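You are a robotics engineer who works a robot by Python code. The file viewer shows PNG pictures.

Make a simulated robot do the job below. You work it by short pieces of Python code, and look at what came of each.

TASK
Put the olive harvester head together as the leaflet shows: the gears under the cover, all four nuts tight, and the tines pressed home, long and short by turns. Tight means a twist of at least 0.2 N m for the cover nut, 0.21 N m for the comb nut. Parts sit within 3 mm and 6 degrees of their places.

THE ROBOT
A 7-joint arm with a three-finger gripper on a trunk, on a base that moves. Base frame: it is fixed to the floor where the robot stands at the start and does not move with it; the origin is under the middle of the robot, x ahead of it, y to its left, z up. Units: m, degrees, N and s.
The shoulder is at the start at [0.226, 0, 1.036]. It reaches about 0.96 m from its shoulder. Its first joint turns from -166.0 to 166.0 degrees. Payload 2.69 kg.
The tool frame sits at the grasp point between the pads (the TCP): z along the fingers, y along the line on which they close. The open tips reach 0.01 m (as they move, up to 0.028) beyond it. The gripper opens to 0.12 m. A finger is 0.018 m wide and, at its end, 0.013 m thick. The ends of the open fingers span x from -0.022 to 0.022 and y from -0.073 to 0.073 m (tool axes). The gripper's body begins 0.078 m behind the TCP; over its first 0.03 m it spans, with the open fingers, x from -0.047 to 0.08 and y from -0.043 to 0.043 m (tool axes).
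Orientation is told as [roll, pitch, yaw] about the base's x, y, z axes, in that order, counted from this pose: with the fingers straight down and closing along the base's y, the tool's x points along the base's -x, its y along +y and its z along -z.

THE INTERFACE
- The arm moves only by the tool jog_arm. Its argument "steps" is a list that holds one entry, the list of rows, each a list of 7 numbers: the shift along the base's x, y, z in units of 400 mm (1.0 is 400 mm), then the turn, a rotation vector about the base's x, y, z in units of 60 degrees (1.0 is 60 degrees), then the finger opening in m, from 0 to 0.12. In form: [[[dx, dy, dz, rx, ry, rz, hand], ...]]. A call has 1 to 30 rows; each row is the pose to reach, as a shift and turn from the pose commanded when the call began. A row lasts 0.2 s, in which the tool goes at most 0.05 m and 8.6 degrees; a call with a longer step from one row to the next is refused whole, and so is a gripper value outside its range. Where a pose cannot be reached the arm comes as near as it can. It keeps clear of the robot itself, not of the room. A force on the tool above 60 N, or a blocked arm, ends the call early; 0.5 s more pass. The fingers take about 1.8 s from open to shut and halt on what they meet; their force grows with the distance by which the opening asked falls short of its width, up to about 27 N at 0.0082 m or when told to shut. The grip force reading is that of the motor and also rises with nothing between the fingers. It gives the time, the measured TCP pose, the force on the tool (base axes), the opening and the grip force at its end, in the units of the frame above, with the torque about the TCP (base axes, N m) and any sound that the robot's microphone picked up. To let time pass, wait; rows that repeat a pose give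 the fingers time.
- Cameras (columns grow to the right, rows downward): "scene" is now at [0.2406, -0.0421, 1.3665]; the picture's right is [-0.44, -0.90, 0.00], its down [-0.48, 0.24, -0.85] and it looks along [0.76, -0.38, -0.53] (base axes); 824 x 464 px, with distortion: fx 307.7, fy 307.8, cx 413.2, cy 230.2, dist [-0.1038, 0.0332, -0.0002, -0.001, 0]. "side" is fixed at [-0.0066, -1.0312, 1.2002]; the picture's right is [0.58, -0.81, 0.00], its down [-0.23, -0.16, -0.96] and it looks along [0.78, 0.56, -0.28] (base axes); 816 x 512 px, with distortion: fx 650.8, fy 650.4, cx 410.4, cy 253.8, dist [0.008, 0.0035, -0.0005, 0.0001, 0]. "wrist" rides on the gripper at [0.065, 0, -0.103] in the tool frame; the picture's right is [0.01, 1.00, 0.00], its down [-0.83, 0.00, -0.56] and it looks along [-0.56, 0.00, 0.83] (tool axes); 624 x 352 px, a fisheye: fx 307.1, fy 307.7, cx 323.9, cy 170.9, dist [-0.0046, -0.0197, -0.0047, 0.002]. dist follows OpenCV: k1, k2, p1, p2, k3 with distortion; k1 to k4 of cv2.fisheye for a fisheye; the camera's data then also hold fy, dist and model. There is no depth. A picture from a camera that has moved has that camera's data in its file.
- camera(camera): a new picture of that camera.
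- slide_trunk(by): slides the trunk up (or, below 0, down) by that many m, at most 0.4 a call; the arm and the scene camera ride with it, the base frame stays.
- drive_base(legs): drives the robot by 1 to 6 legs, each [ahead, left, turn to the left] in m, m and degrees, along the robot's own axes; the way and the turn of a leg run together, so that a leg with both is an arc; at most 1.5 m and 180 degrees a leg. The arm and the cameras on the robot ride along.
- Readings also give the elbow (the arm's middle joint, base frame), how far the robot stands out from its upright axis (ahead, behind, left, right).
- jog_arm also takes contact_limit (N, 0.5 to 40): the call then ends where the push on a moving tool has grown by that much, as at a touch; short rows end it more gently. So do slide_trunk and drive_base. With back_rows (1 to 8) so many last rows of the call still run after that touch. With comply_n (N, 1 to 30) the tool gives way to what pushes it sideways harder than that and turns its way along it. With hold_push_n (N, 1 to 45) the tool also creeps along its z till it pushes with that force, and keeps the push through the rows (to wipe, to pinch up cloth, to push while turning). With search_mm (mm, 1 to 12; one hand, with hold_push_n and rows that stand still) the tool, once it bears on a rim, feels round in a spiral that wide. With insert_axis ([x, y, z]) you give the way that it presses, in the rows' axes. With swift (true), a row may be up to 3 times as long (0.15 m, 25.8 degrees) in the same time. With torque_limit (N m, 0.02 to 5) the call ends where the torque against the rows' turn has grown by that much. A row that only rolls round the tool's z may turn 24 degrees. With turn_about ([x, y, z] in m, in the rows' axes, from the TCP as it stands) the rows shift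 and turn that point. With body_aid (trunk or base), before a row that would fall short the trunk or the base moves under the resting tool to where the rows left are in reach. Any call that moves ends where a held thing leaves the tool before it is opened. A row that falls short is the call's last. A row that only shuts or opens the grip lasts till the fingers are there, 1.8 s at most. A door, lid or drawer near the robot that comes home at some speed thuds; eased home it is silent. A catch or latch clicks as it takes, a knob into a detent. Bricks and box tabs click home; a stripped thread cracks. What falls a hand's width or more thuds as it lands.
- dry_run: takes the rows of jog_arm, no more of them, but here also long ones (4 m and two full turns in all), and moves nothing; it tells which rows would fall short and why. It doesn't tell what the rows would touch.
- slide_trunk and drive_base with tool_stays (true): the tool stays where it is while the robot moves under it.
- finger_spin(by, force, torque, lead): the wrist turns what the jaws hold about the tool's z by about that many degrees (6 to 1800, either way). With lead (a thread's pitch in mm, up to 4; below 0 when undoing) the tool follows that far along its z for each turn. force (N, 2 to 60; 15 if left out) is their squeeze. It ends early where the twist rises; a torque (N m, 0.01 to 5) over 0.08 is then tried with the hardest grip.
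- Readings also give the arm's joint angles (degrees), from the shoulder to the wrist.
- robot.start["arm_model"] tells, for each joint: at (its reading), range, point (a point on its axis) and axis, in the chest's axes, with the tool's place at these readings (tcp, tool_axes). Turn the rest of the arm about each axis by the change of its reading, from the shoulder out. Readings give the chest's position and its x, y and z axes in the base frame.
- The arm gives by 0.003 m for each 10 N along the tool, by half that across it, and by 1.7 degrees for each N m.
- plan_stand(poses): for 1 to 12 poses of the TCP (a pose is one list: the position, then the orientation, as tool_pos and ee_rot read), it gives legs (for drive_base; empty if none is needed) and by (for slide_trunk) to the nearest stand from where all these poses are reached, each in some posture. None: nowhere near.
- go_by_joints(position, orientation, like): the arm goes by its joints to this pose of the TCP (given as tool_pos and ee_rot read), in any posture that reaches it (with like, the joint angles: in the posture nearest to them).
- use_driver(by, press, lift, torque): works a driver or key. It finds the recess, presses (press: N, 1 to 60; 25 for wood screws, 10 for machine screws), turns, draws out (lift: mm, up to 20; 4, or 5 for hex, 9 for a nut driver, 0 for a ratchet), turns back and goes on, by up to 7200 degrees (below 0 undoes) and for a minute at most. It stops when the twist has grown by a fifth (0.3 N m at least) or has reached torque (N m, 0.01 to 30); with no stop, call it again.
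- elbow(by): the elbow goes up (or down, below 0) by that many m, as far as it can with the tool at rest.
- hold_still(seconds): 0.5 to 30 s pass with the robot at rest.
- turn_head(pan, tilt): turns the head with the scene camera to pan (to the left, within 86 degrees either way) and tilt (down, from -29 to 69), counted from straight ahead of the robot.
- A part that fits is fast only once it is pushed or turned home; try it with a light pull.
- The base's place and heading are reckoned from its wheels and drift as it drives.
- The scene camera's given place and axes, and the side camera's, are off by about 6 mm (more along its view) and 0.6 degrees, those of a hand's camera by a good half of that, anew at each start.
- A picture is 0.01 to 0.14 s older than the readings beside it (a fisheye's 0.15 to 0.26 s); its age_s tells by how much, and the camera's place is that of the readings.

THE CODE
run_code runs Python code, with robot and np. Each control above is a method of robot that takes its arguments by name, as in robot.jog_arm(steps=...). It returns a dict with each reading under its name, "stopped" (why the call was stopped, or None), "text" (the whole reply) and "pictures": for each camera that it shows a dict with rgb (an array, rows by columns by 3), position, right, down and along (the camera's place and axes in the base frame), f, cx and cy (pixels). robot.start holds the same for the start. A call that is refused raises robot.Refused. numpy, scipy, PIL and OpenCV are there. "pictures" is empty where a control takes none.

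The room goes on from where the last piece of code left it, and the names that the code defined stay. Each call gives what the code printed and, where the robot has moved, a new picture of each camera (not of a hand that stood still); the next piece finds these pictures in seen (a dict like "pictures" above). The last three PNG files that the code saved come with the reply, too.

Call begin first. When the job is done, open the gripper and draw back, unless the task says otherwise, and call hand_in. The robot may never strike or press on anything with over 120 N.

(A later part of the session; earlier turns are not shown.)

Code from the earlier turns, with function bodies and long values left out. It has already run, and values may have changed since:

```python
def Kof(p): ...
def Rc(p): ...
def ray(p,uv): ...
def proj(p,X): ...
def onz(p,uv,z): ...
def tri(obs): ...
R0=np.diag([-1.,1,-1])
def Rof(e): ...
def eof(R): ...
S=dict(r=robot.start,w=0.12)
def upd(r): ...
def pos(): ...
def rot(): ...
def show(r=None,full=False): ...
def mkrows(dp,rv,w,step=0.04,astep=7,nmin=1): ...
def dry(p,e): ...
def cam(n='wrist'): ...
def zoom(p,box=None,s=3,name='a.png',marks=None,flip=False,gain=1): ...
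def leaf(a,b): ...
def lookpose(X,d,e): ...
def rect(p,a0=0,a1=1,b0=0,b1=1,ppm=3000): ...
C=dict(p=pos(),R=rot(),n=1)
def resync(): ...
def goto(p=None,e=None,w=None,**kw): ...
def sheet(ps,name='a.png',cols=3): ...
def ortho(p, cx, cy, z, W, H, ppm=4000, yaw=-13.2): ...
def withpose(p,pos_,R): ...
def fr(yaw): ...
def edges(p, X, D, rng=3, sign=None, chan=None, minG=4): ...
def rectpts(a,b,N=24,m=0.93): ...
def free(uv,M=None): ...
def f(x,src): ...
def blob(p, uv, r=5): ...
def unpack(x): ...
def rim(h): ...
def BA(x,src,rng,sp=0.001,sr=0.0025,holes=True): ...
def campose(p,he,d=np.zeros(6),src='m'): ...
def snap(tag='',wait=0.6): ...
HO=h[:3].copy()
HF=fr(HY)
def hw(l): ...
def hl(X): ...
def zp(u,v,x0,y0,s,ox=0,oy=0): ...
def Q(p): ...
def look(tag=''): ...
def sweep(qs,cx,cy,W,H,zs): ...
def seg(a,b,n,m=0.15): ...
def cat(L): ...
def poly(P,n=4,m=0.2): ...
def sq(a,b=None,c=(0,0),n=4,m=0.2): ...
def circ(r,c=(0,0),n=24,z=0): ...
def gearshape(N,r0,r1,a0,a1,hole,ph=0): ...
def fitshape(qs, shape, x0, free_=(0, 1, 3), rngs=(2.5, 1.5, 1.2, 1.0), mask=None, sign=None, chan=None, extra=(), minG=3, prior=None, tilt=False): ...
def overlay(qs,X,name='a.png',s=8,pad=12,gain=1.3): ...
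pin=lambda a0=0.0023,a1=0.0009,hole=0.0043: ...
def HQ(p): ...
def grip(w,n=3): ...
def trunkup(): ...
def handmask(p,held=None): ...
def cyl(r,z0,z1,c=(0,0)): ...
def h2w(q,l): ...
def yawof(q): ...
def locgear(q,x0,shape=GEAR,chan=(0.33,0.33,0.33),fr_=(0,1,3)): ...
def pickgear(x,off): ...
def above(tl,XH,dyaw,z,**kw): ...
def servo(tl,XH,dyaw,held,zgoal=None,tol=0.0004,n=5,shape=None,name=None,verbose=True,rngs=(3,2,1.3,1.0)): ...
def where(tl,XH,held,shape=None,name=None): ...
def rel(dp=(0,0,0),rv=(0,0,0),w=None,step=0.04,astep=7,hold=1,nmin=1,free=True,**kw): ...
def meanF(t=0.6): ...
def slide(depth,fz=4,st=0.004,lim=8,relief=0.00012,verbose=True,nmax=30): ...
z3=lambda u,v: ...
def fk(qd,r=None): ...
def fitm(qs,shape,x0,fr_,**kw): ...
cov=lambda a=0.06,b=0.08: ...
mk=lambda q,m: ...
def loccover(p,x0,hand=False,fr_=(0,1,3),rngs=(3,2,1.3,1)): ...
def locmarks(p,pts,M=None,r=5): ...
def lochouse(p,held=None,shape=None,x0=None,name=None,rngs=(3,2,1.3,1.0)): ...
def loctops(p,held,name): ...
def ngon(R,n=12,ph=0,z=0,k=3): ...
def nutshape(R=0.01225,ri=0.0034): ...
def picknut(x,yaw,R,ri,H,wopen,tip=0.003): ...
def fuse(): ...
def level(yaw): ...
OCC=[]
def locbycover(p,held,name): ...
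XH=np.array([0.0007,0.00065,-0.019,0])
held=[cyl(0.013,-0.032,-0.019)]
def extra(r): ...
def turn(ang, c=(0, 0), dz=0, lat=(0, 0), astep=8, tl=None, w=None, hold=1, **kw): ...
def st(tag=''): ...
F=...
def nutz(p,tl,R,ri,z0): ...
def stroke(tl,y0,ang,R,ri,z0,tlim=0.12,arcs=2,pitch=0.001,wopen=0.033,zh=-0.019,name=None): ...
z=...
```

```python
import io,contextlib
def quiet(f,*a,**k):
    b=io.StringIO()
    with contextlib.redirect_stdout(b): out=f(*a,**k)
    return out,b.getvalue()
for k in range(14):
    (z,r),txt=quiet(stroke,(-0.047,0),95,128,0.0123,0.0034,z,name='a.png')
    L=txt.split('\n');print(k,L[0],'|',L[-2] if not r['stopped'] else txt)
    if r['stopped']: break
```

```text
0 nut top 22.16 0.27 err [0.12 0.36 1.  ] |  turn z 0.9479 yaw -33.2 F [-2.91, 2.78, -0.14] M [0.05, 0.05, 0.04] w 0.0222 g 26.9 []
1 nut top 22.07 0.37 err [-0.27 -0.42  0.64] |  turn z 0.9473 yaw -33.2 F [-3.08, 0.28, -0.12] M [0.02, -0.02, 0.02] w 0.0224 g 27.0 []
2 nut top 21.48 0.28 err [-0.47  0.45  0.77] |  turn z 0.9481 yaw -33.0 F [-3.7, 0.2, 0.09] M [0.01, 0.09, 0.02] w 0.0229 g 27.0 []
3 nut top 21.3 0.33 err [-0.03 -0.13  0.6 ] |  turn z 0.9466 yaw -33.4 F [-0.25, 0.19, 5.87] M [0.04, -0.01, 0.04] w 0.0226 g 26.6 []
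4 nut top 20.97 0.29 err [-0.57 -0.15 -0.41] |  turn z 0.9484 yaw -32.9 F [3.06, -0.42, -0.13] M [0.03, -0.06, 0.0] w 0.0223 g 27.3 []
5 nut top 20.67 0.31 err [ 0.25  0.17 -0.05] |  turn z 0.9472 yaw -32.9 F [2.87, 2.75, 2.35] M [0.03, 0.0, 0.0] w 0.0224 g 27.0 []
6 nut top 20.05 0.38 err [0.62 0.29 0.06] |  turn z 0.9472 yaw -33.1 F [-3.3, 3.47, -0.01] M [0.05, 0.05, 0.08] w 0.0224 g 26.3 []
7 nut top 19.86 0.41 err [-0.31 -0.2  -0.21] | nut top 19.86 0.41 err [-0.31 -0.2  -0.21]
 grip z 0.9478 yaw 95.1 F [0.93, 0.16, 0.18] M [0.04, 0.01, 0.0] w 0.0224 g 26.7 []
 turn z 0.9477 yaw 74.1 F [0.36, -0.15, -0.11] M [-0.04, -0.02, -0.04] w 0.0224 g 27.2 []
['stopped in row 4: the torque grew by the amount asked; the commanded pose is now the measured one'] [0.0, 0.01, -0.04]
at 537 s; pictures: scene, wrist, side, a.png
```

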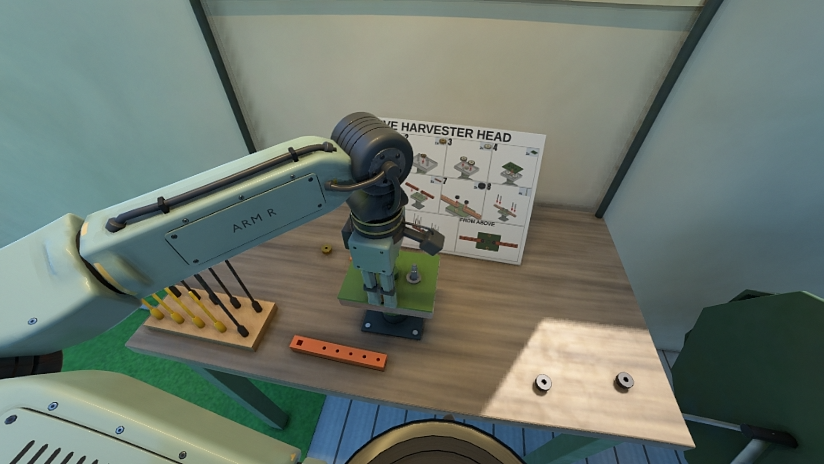

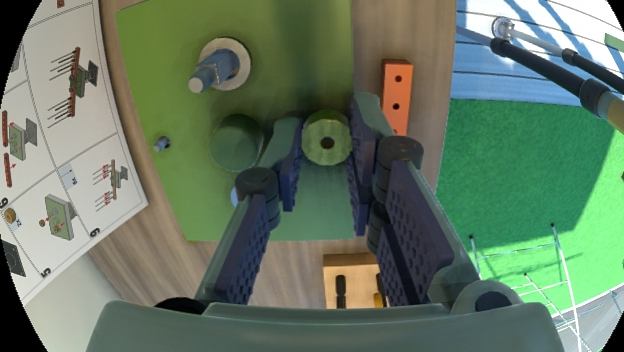

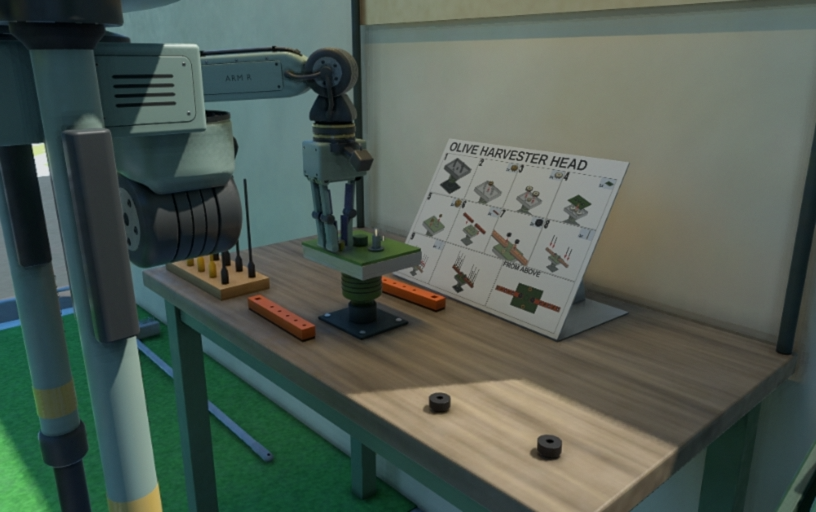

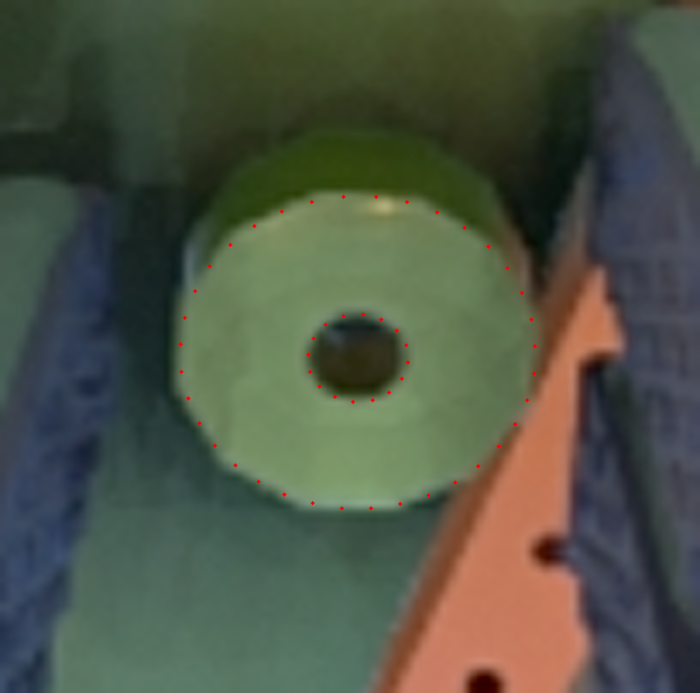

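```python
def meanM(n=4):
    Ms=[]
    for k in range(n):
        r=upd(robot.hold_still(seconds=0.5));Ms.append(r['moment'])
    return np.mean(Ms,0),np.array(Ms)[:,2]
print(meanM())
for k in range(4):
    r=turn(-4,(0,0.0006),astep=2,tl=0.15);M,ms=meanM(3);st();print(M,ms,extra(r))
```

```text
(array([-0.0175,  0.0125, -0.0225]), array([ 0.  , -0.01, -0.05, -0.03]))
 z 0.9477 yaw 70.3 F [-1.01, -0.11, -6.55] M [-0.09, -0.03, -0.02] w 0.0224 g 27.1 []
[-0.06   -0.0033  0.02  ] [ 0.05  0.03 -0.02] []
 z 0.9477 yaw 66.1 F [-1.49, 0.05, -9.52] M [-0.01, -0.04, 0.04] w 0.0224 g 26.4 []
[-0.0067 -0.02    0.04  ] [0.07 0.01 0.04] []
 z 0.9477 yaw 62.3 F [-1.04, -0.07, -6.31] M [-0.05, -0.02, 0.04] w 0.0224 g 26.8 []
[-0.04   -0.02    0.0533] [0.07 0.05 0.04] []
 z 0.9477 yaw 58.1 F [-1.58, 0.13, -9.33] M [-0.05, -0.01, 0.03] w 0.0224 g 27.4 []
[-0.0433 -0.01    0.06  ] [0.07 0.08 0.03] []
at 549 s; pictures: scene, wrist, side
```

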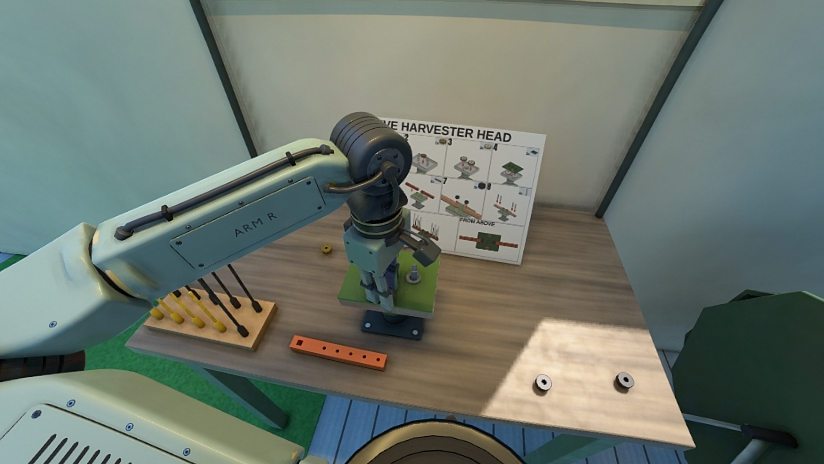

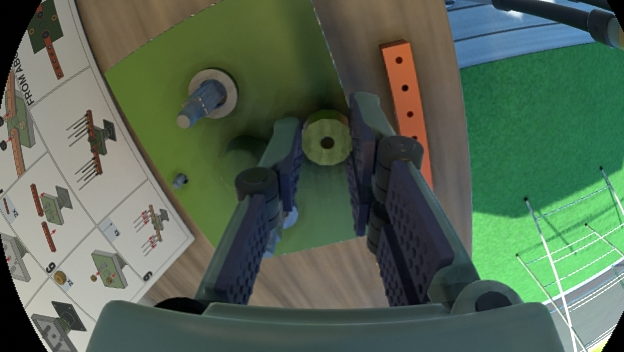

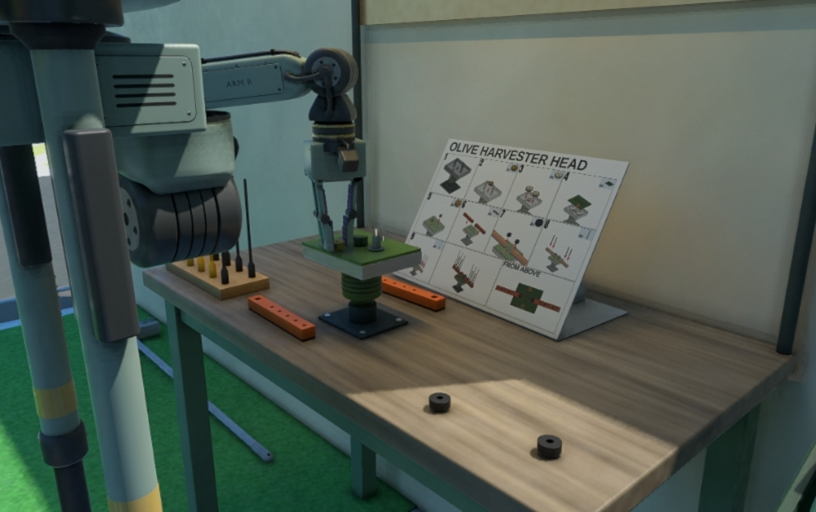

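```python
resync();C['n']=4
for k in range(12):
    (z,r),txt=quiet(stroke,(-0.047,0),95,128,0.0123,0.0034,z,tlim=0.15,name='a.png')
    L=txt.split('\n');print(k,L[0],'|',L[-2] if not r['stopped'] else txt)
    if r['stopped']: break
```

```text
0 nut top 19.92 0.39 err [0.05 0.09 0.41] | nut top 19.92 0.39 err [0.05 0.09 0.41]
 grip z 0.9476 yaw 95.2 F [2.14, -0.08, 0.34] M [0.04, -0.04, 0.05] w 0.0225 g 26.8 []
 turn z 0.9477 yaw 81.6 F [-0.43, -0.65, -0.06] M [-0.07, 0.06, -0.04] w 0.0225 g 26.7 []
['stopped in row 3: the torque grew by the amount asked; the commanded pose is now the measured one'] [-0.01, 0.03, -0.13]
at 560 s; pictures: scene, wrist, side, a.png
```

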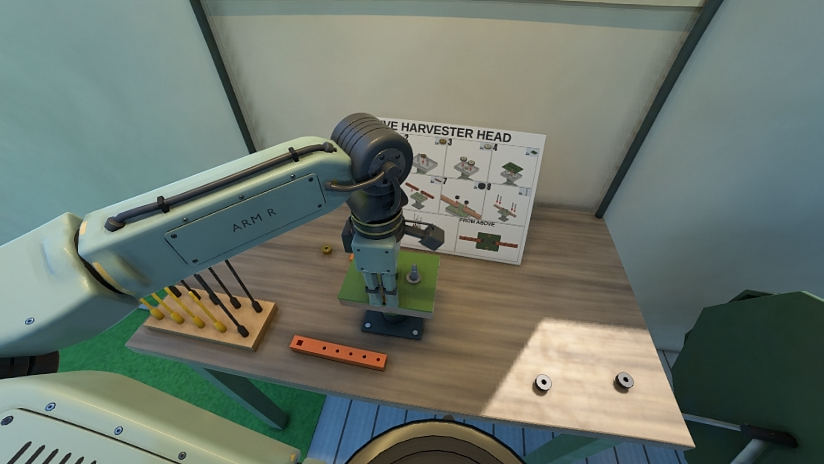

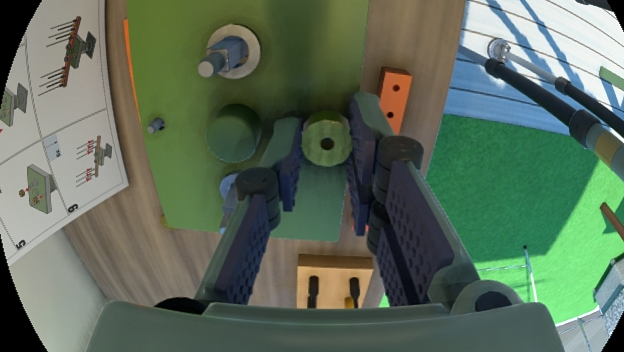

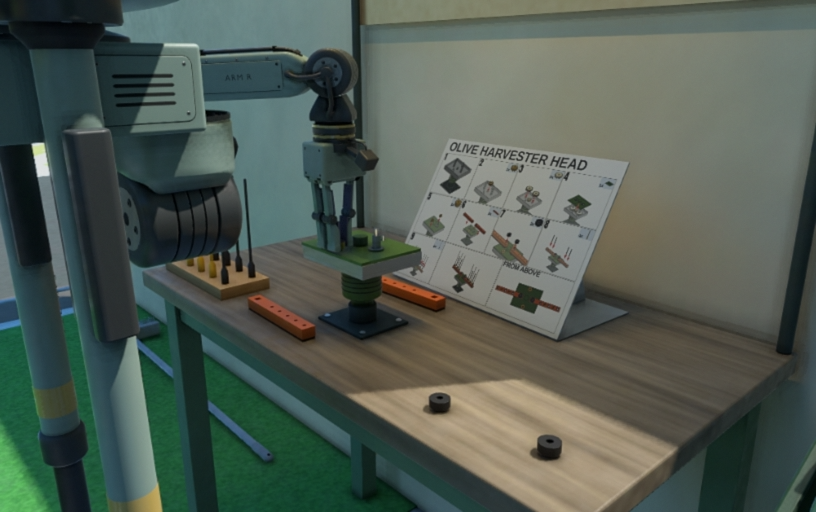

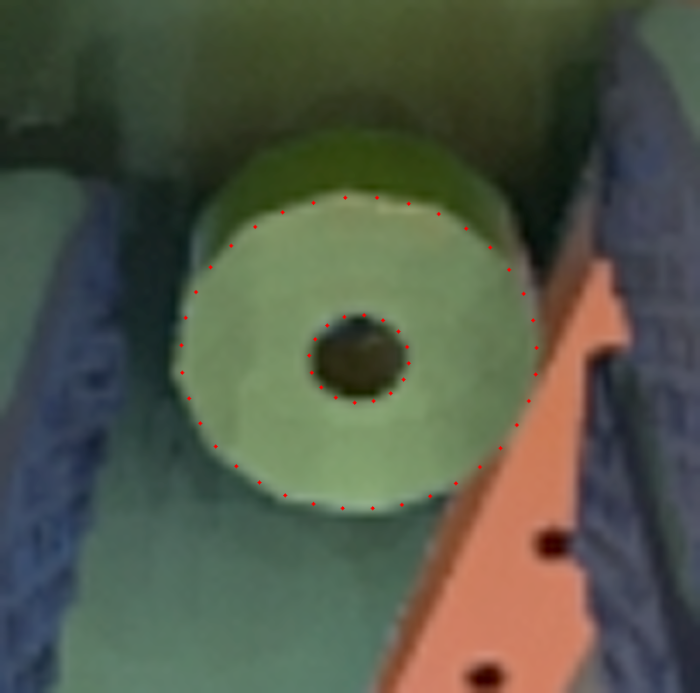

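```python
resync()
for k in range(8):
    F=np.array(S['r'].get('mean force',S['r']['contact_force']))
    r=turn(-4,(0,0.0006),astep=1,tl=0.25,hold=0,dz=np.clip(-F[2]*0.00015,-0.0005,0.0005),lat=np.where(abs(F[:2])>1,F[:2],0)*0.00012);m0=r['moment'];ex=extra(r);M,ms=meanM(2);st();print('   ',m0[2],ms,ex)
    if r['stopped'] or M[2]>0.22: break
zoom(cam('side'),(290,200,400,290),10,'b.png',gain=1.4)
```

```text
z 0.9478 yaw 77.5 F [-0.82, -3.55, -6.17] M [-0.08, 0.05, 0.06] w 0.0225 g 26.6 []
    0.18 [0.08 0.06] []
 z 0.948 yaw 73.9 F [2.41, -0.4, -0.02] M [-0.05, 0.01, 0.08] w 0.0225 g 27.0 []
    0.18 [0.1  0.08] []
 z 0.948 yaw 69.7 F [-2.94, -0.62, 0.22] M [-0.05, -0.04, 0.01] w 0.0225 g 27.1 []
    0.19 [0.11 0.01] []
 z 0.948 yaw 65.8 F [-1.66, -0.69, -2.96] M [-0.05, -0.01, 0.13] w 0.0225 g 27.4 []
    0.2 [0.11 0.13] []
 z 0.9482 yaw 61.5 F [-4.13, -2.31, -2.54] M [-0.14, 0.07, 0.08] w 0.0225 g 27.2 []
    0.17 [0.13 0.08] []
 z 0.947 yaw 57.6 F [-0.81, -0.6, -0.1] M [-0.03, 0.04, 0.06] w 0.0225 g 26.6 []
    0.18 [0.07 0.06] []
 z 0.9471 yaw 53.6 F [-3.56, -0.06, 0.39] M [-0.01, 0.13, 0.07] w 0.0225 g 27.0 []
    0.24 [0.1  0.07] []
 z 0.9471 yaw 49.4 F [-0.88, 3.43, 0.32] M [0.04, -0.02, 0.03] w 0.0225 g 26.8 []
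    0.23 [0.11 0.03] []
at 580 s; pictures: scene, wrist, side, b.png
```

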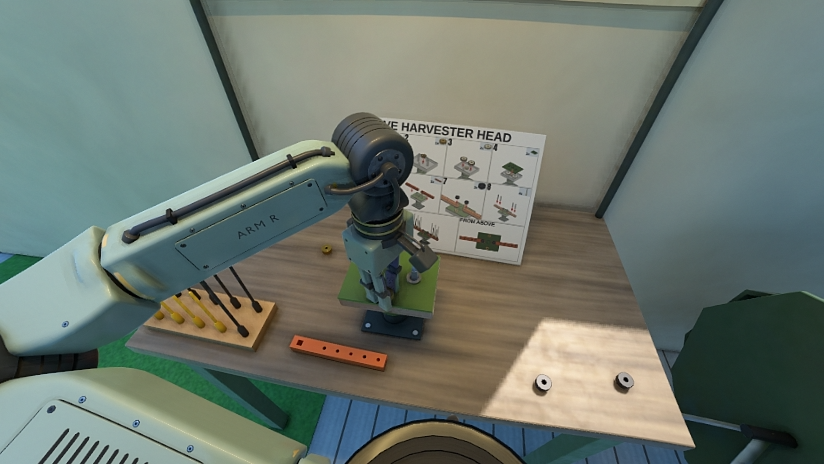

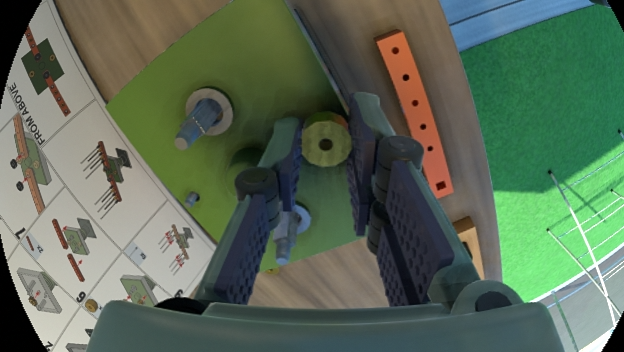

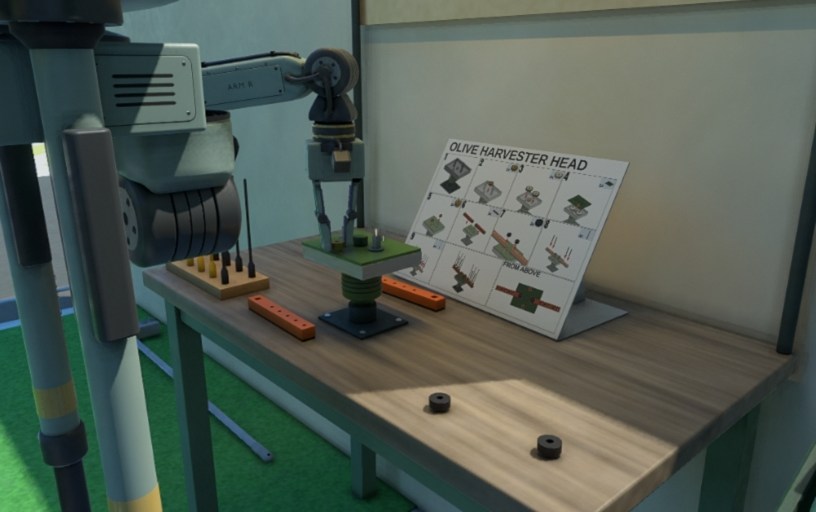

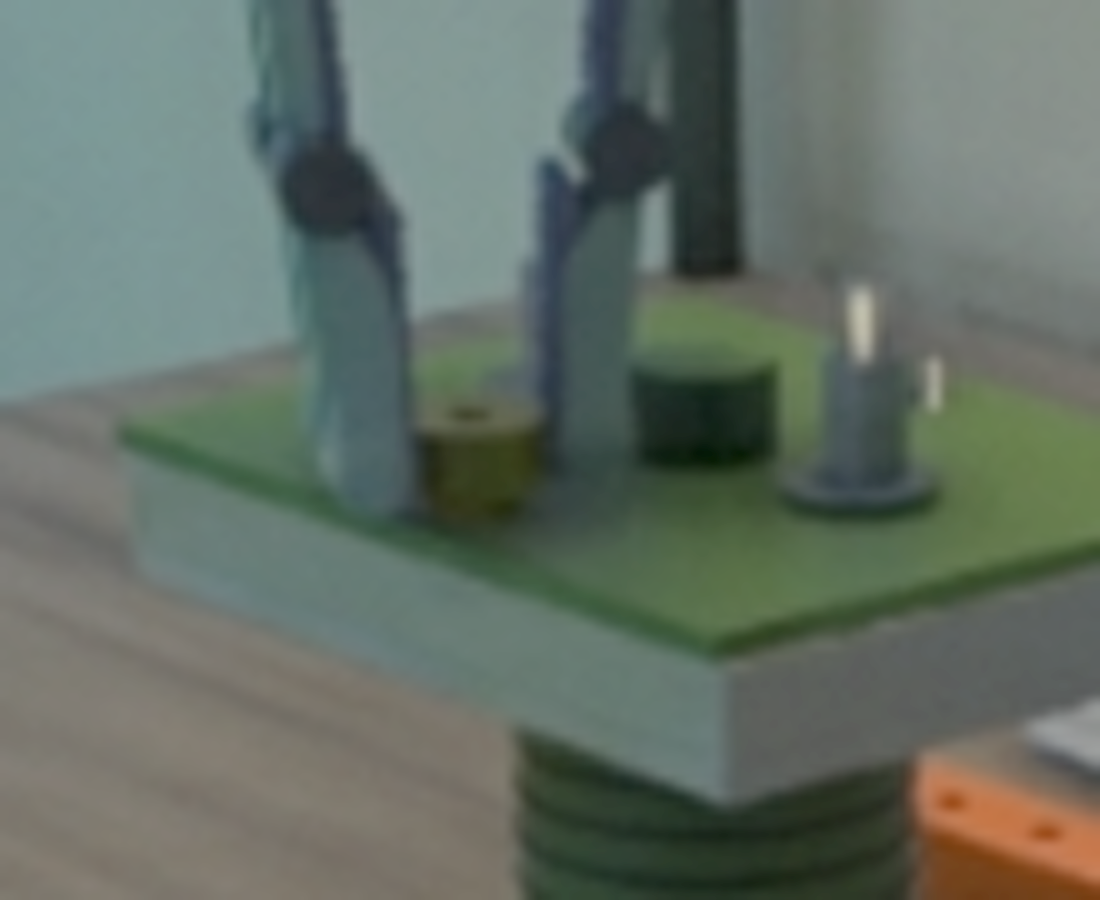

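```python
def phase(p,R,ri,zh=-0.019):
    q=HQ(p);best=None
    X,D=circ(ri,n=16);c,_=fitshape([q],cat([circ(R*0.983,n=36),(X,-D)]),[0,0.0006,zh,0],(0,1,2),rngs=(3,2,1.2))
    X,D=circ(R*0.983,n=120);m,n,ok=edges(q,X+c[:3],D,1.5);P=onz(q,m,c[2])-c[:3];a=np.arctan2(P[:,1],P[:,0]);rr=np.hypot(P[:,0],P[:,1])
    ok&=abs(rr-np.median(rr[ok]))<0.0005
    A=np.c_[np.ones(len(a)),np.cos(a),np.sin(a),np.cos(2*a),np.sin(2*a),np.cos(12*a),np.sin(12*a)];k=np.linalg.lstsq(A[ok],rr[ok],rcond=None)[0]
    return round(np.degrees(np.arctan2(k[6],k[5]))/12%30,1),round(np.hypot(k[5],k[6])*1000,2)
def tighten(goal,R,ri,ymin,n=14,step=4):
    ms=[]
    for k in range(n):
        F=np.array(S['r'].get('mean force',S['r']['contact_force']))
        if (eof(C['R'])[2]-ymin+20)%360-20<step: print('end of stroke');return False
        r=turn(-step,(0,0.0006),astep=1,tl=goal+0.08,hold=0,dz=np.clip(-F[2]*0.00015,-0.0005,0.0005),lat=np.where(abs(F[:2])>1,F[:2],0)*0.00012);ms.append(r['moment'][2]);ex=extra(r)
        p=snap('t');print('yaw',r['ee_rot'][2],'Mz',ms[-1],'then',S['r']['moment'][2],'F',S['r']['mean force'],'w',r['width'],'phase',phase(p,R,ri),ex,extra(S['r']))
        if r['stopped']: resync();return True
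        if len(ms)>1 and np.mean(ms[-2:])>=goal: return True
    return False
print(phase(snap(),0.0123,0.0034))
tighten(0.30,0.0123,0.0034,-35)
```

```text
(np.float64(23.0), np.float64(0.15))
yaw 46.3 Mz 0.21 then 0.08 F [3.19, -0.28, 0.24] w 0.0225 phase (np.float64(22.4), np.float64(0.15)) [] []
yaw 42.2 Mz 0.23 then 0.12 F [-1.06, -3.34, -0.21] w 0.0225 phase (np.float64(22.3), np.float64(0.13)) [] []
yaw 37.9 Mz 0.24 then 0.1 F [-0.11, 0.04, -0.21] w 0.0225 phase (np.float64(22.9), np.float64(0.13)) [] []
yaw 34.2 Mz 0.23 then 0.11 F [-0.52, 0.17, -2.43] w 0.0225 phase (np.float64(22.8), np.float64(0.15)) [] []
yaw 30.2 Mz 0.22 then 0.09 F [-3.1, -2.45, 2.8] w 0.0225 phase (np.float64(23.1), np.float64(0.14)) [] []
yaw 26.3 Mz 0.27 then 0.15 F [0.01, 2.88, -0.22] w 0.0225 phase (np.float64(23.6), np.float64(0.14)) [] []
yaw 21.8 Mz 0.22 then 0.13 F [-0.56, -3.28, 0.18] w 0.0225 phase (np.float64(23.5), np.float64(0.14)) [] []
yaw 18.4 Mz 0.35 then 0.18 F [-0.72, 3.46, -0.03] w 0.0225 phase (np.float64(23.4), np.float64(0.15)) [] []
yaw 14.5 Mz 0.33 then 0.19 F [-0.04, -0.66, -0.07] w 0.0225 phase (np.float64(24.4), np.float64(0.14)) [] []
at 598 s; pictures: scene, wrist, side
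```

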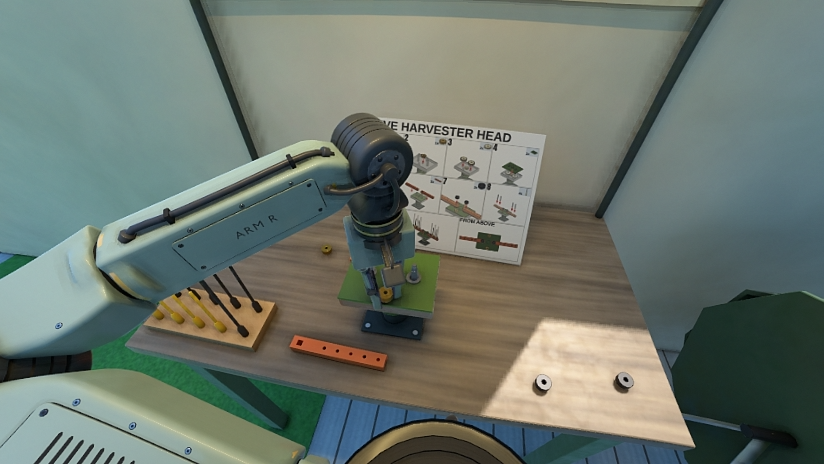

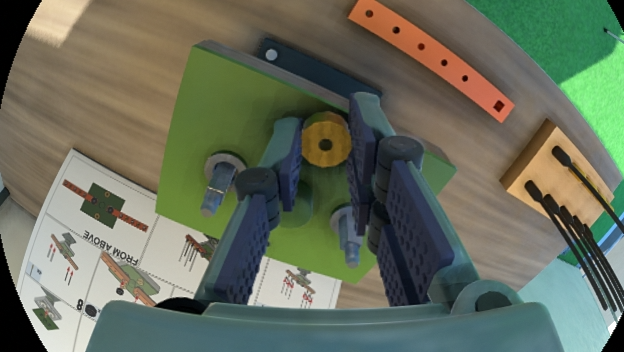

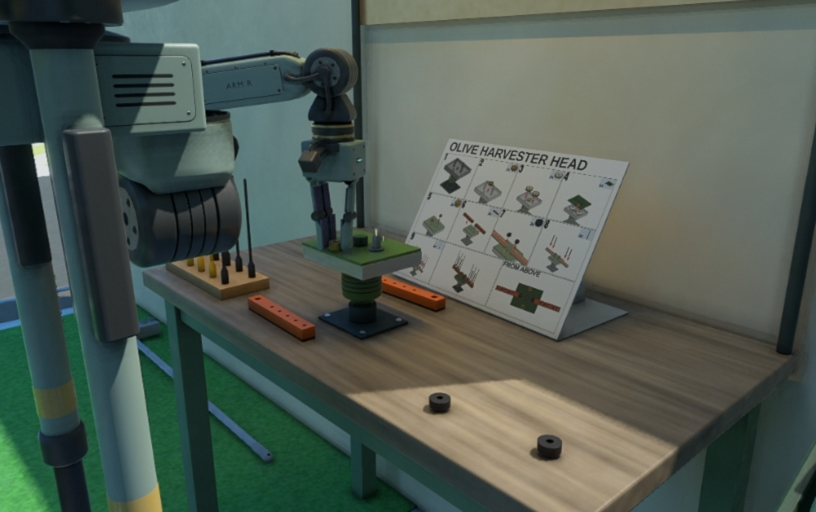

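```python
show(grip(0.034,2))
resync()
show(rel((0,0,0.08),step=0.015))
show(goto([0.86,-0.27,1.02],-13,w=0.04));trunkup()
show(goto([0.935,-0.21,0.93],-13))
r=upd(robot.elbow(by=0.1));print(r['elbow'])
show(goto([0.935,-0.21,0.87],-13));print(S['r']['elbow'])
qa=look('nut2')
x,i=fitm([qa],nutshape(0.0123,0.0034),[0.9585,-0.2153,0.7945,0],(0,1,3),rngs=(5,3,2,1.3,1));overlay([qa],i['X'])
```

```text
t 598.9 pos [0.73, -0.3718, 0.9483] rot [0.3, -0.1, 13.8] F [0.3, -0.1, 0.0] M [0.02, -0.03, 0.03] w 0.0335 g 0.1 stop None q [-90.8, 101.1, 67.2, 135.3, -113.9, -97.7, -75.0]
   > mean force: [-0.2, -0.2, 0.13]
   > joints allow a turn about the tool's z of: [250.0, -60.0]
t 600.6 pos [0.7293, -0.3719, 1.0264] rot [0.3, -0.1, 13.7] F [-0.4, 0.1, -0.2] M [0.0, 0.01, -0.01] w 0.0335 g 0.0 stop None q [-89.8, 106.5, 57.3, 127.8, -123.6, -103.8, -73.7]
   > joints allow a turn about the tool's z of: [250.0, -20.0]
t 602.1 pos [0.8586, -0.2694, 1.0167] rot [-0.6, 0.3, -13.4] F [-0.2, 0.2, -0.6] M [0.02, -0.03, 0.0] w 0.0396 g 0.0 stop None q [-85.5, 106.2, 70.7, 102.1, -111.2, -104.7, -21.9]
   > joints allow a turn about the tool's z of: [190.0, -40.0]
t 603.4 pos [0.935, -0.2102, 0.929] rot [0.0, -0.1, -13.4] F [0.3, -0.3, 0.2] M [-0.01, -0.02, -0.02] w 0.0396 g 0.2 stop None q [-79.9, 99.6, 81.4, 88.8, -99.6, -98.6, -10.2]
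   > joints allow a turn about the tool's z of: [180.0, -160.0]
[0.5868, -0.1276, 1.1839]
t 605.4 pos [0.9335, -0.2104, 0.8707] rot [0.0, 0.0, -12.9] F [0.4, -0.3, 0.1] M [0.0, -0.05, -0.02] w 0.0396 g 0.1 stop None q [-80.9, 105.9, 95.5, 91.7, -105.7, -84.2, -9.6]
   > joints allow a turn about the tool's z of: [180.0, -120.0]
[0.5867, -0.1052, 1.1334]
fit [ 0.958  -0.2163  0.7945  2.6068] 52 52 0.34
at 606 s; pictures: scene, wrist, side, a.png
```

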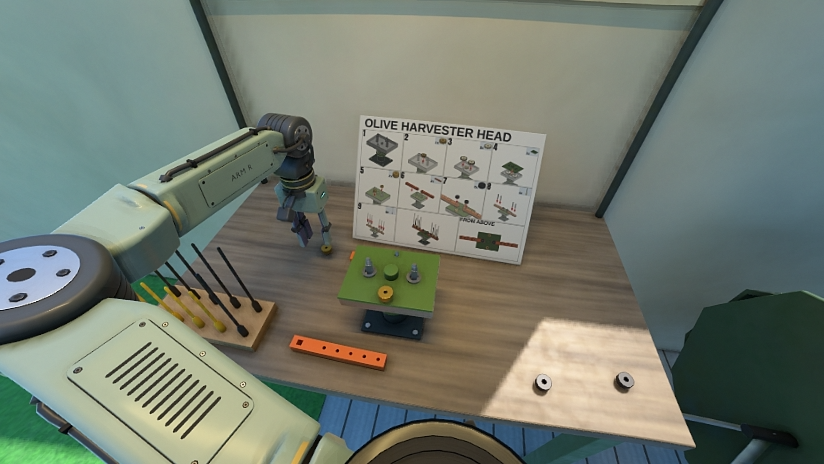

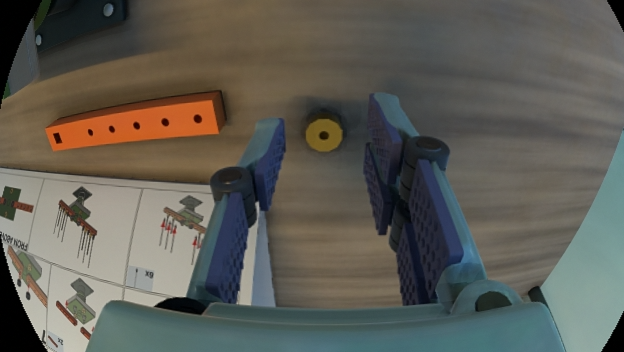

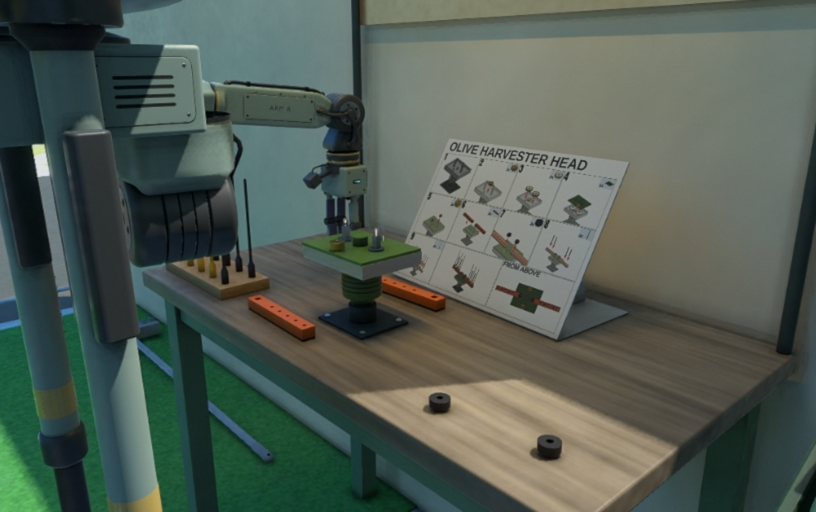

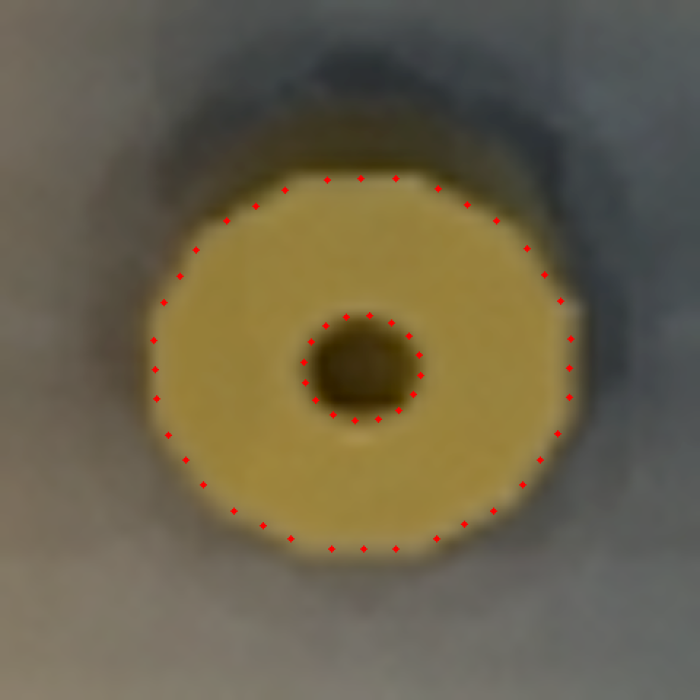

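```python
XH=picknut(x,-12.4,0.0125,0.0032,0.014,0.038);print(S['r']['elbow'])
XH[3]=0
show(goto([0.93,-0.23,1.0],-13,step=0.03));trunkup()
show(above((0.047,0),XH,25,1.0))
OCC.append(cyl(0.0135,0.004,0.0195,(-0.047,0))@HF.T+HO)
held=[cyl(0.013,-0.032,-0.017)]
p,x,q=servo((0.047,0),XH,None,held,zgoal=0.0138+0.014+0.003,name='b.png',tol=0.0004);show();print(eof(q['R']),eof(C['R']))
```

```text
fit [ 0.9592 -0.2162  0.7945  3.1273] 52 52 0.21
fit [ 0.9582 -0.2167  0.7945  3.4911] 52 52 0.14
[-1.2397  0.5099  1.8538] [ -0.0416  -0.3221 -12.5155] [0.12, -0.11, 0.08]
fit [ 0.9587 -0.2164  0.7945  3.8227] 52 52 0.12
[-0.4407 -0.5953  0.8217] [ -0.1121  -0.3064 -12.435 ] [0.03, -0.17, 0.06]
fit [ 0.9588 -0.2163  0.7945  3.1212] 52 52 0.22
[-0.0264 -0.6453 -0.8346] [ -0.0329  -0.312  -12.4731] [-0.13, -0.12, 0.09]
fit [ 0.9586 -0.2163  0.7945  3.2599] 52 52 0.19
[-0.0687  0.3685 -0.6463] [ -0.0787  -0.3222 -12.5351] [-0.51, 0.06, 0.26]
t 614.8 pos [0.9585, -0.2164, 0.8109] rot [0.0, -0.3, -12.5] F [0.7, -0.6, 0.0] M [-0.01, -0.01, 0.0] w 0.0224 g 26.7 stop None q [-76.4, 100.5, 100.0, 87.7, -101.0, -80.3, -10.2]
   > mean force: [-0.08, -0.01, 0.07]
   > joints allow a turn about the tool's z of: [180.0, -170.0]
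fit [ 0.0003  0.0007 -0.0173 14.6752] 52 52 0.21
t 616.8 pos [0.9594, -0.2161, 0.862] rot [-0.1, -0.3, -12.5] F [0.1, -0.6, -0.3] M [0.01, 0.02, 0.02] w 0.0224 g 27.2 stop None q [-76.5, 104.3, 96.6, 86.5, -104.8, -84.2, -9.1]
   > joints allow a turn about the tool's z of: [180.0, -170.0]
fit [ 0.0002  0.0007 -0.0173 15.0614] 52 52 0.2
fit [-0.0002  0.0007 -0.0165 15.1674] 52 52 0.14
[0.6106, -0.1131, 1.1242]
t 618.9 pos [0.9277, -0.2286, 0.9991] rot [0.0, 0.1, -13.0] F [-0.4, 1.2, -0.4] M [0.0, 0.03, 0.01] w 0.0224 g 27.0 stop None q [-79.8, 112.1, 83.7, 86.9, -111.9, -97.1, -9.8]
   > joints allow a turn about the tool's z of: [180.0, -30.0]
t 620.5 pos [0.8195, -0.3942, 0.9961] rot [0.0, 0.3, 12.4] F [0.1, 0.1, -0.5] M [-0.02, 0.02, 0.01] w 0.0224 g 27.1 stop None q [-79.3, 110.6, 71.4, 116.2, -117.0, -96.5, -67.4]
   > joints allow a turn about the tool's z of: [240.0, -20.0]
0 err [  2.84   2.09 -39.77] 0 house [0.5 1.1 0.5] 105 0.11
1 err [-1.39 -1.4  -1.93] 0 house [ 0.3 -0.8  0.6] 84 0.15
2 err [-0.82  0.11 -0.37] 0 house [0.4 0.4 0.7] 87 0.14
3 err [ 0.14  0.06 -0.26] 0 house [-0.3  0.   0.7] 87 0.14
t 625.8 pos [0.8217, -0.3923, 0.9572] rot [0.0, 0.1, 12.3] F [0.6, 0.2, -0.7] M [0.03, -0.02, 0.01] w 0.0224 g 26.8 stop None q [-79.2, 107.5, 75.4, 118.8, -112.5, -93.8, -68.2]
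   > mean force: [-0.05, 0.22, -0.48]
[ 0.0071  0.0414 12.3413] [ 0.0134  0.0358 12.391 ]
at 626 s; pictures: scene, wrist, side, a.png, b.png
```

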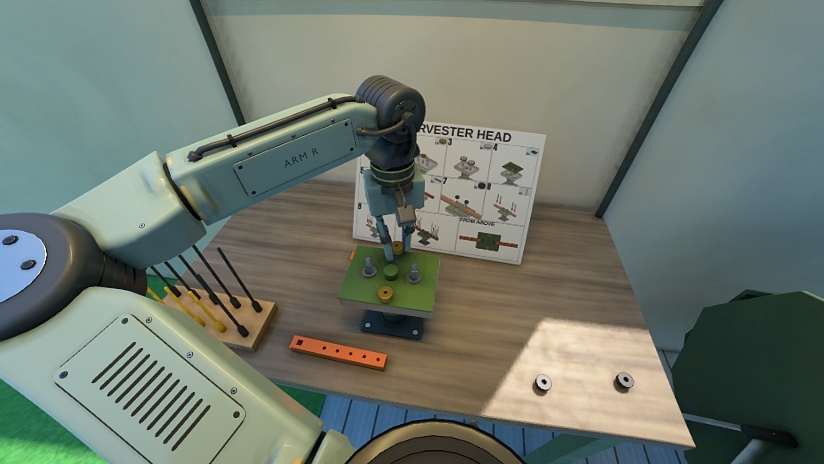

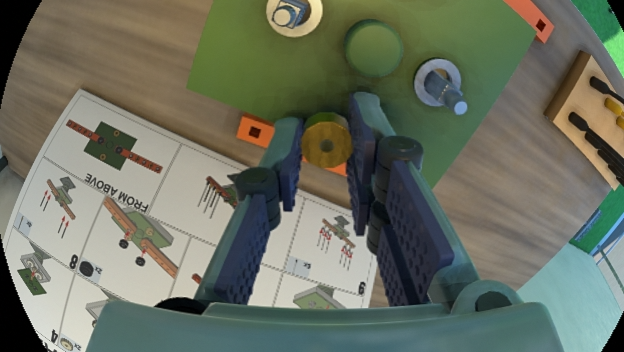

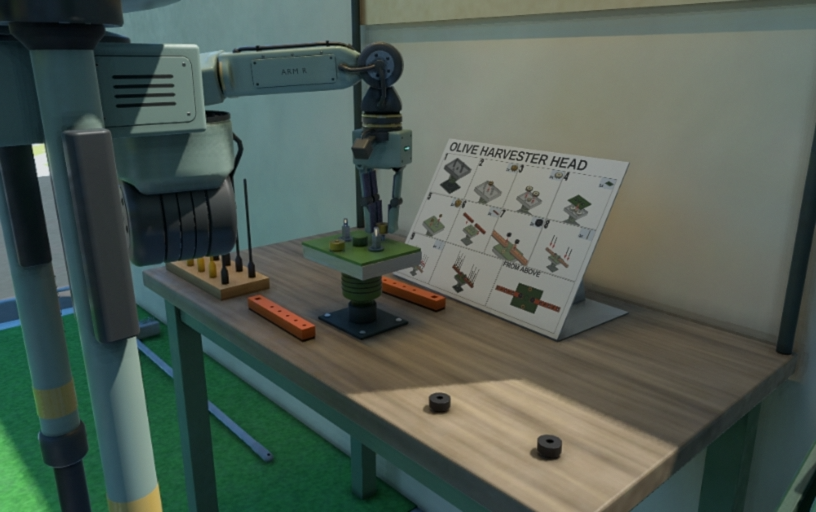

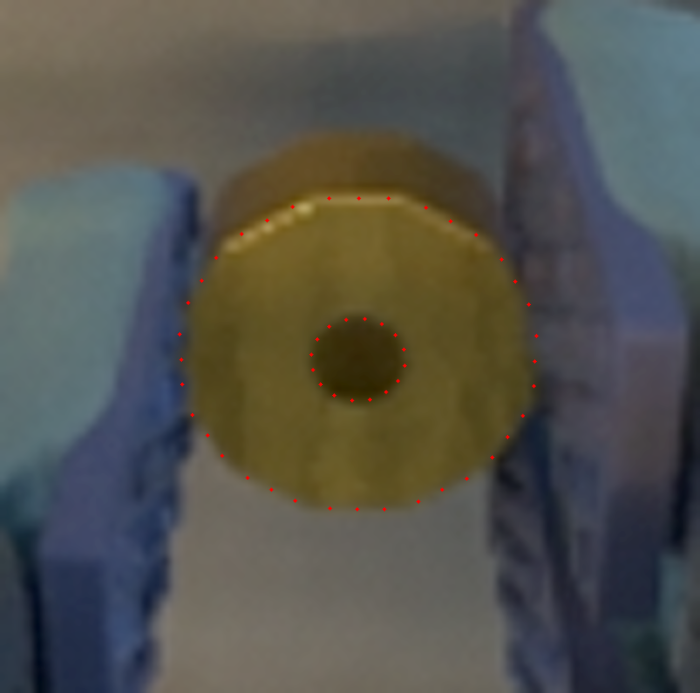

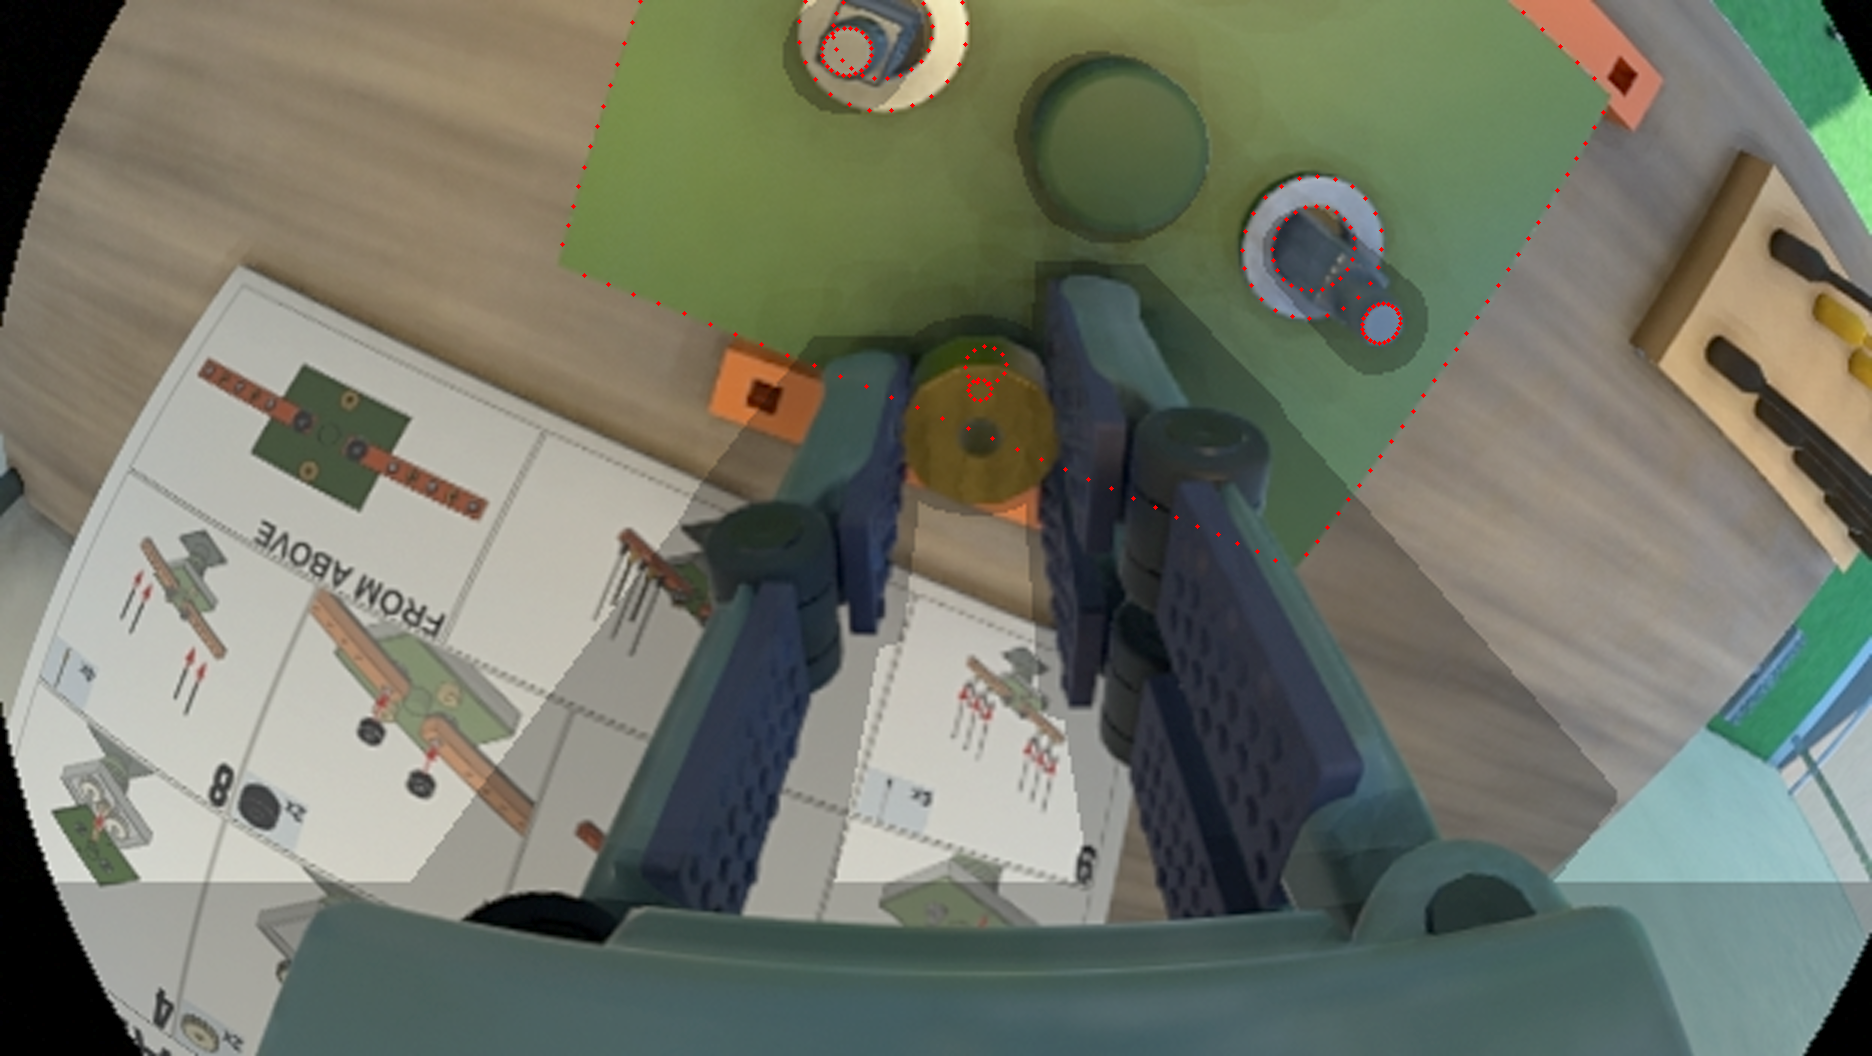

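```python
F=slide(0.011,fz=3,st=0.0015,lim=6)
l=where((0.047,0),XH,held);show()
if l[2]>0.0255:
    F=slide(0.004,fz=3,st=0.001,lim=6);l=where((0.047,0),XH,held)
if l[2]<0.0255:
    for k in range(4):
        r=turn(-52,XH[:2],dz=0.00015+np.clip((3-F[2])*0.0002,-0.0005,0.0005),lat=np.where(abs(F[:2])>1,F[:2],0)*0.00012,tl=0.15);print(extra(r))
        F=meanF();st()
        if r['stopped']: break
    l=where((0.047,0),XH,held,name='a.png')
```

```text
z 0.9564 F [ 0.27  0.24 -0.74] M [-0.02, 0.03, 0.02]  []
z 0.9561 F [-0.2   0.17 -0.51] M [0.01, 0.02, -0.02]  []
z 0.9542 F [ 0.05 -0.27 -0.49] M [0.0, 0.01, 0.02]  []
z 0.9528 F [ 0.02  0.04 -0.49] M [0.0, -0.04, 0.01]  []
z 0.9521 F [-1.03 -1.23  0.08] M [0.01, 0.02, -0.01]  []
z 0.9492 F [-0.94 -0.95 -0.49] M [0.0, 0.05, 0.0]  []
z 0.949 F [-0.4  -0.07  0.06] M [0.01, 0.02, 0.02]  []
z 0.949 F [ 0.   -2.25  4.83] M [0.0, 0.03, -0.01]  []
held point from target (housing frame, mm) [ 0.72  0.32 22.61] yaw 24.95 84 0.16
t 639.3 pos [0.8231, -0.3917, 0.949] rot [0.0, 0.1, 12.3] F [-0.2, -2.0, 5.2] M [0.03, 0.03, -0.02] w 0.0224 g 27.2 stop None q [-79.2, 107.2, 76.6, 119.2, -111.7, -92.8, -68.1]
   > mean force: [-0.06, -2.21, 4.71]
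[]
 z 0.9488 yaw -39.4 F [-3.23, -2.5, 6.98] M [0.0, 0.02, 0.0] w 0.0224 g 26.7 []
[]
 z 0.9479 yaw -91.7 F [-0.08, -0.4, 3.25] M [0.05, -0.01, 0.0] w 0.0224 g 27.3 []
[]
 z 0.9482 yaw -143.8 F [-2.87, -4.54, 2.84] M [-0.05, 0.03, 0.0] w 0.0224 g 27.4 []
[]
 z 0.9481 yaw 164.5 F [-2.81, 0.01, 2.67] M [0.07, 0.02, 0.01] w 0.0224 g 26.9 []
held point from target (housing frame, mm) [-0.59  0.17 21.91] yaw 177.12 54 0.13
at 649 s; pictures: scene, wrist, side, a.png
```

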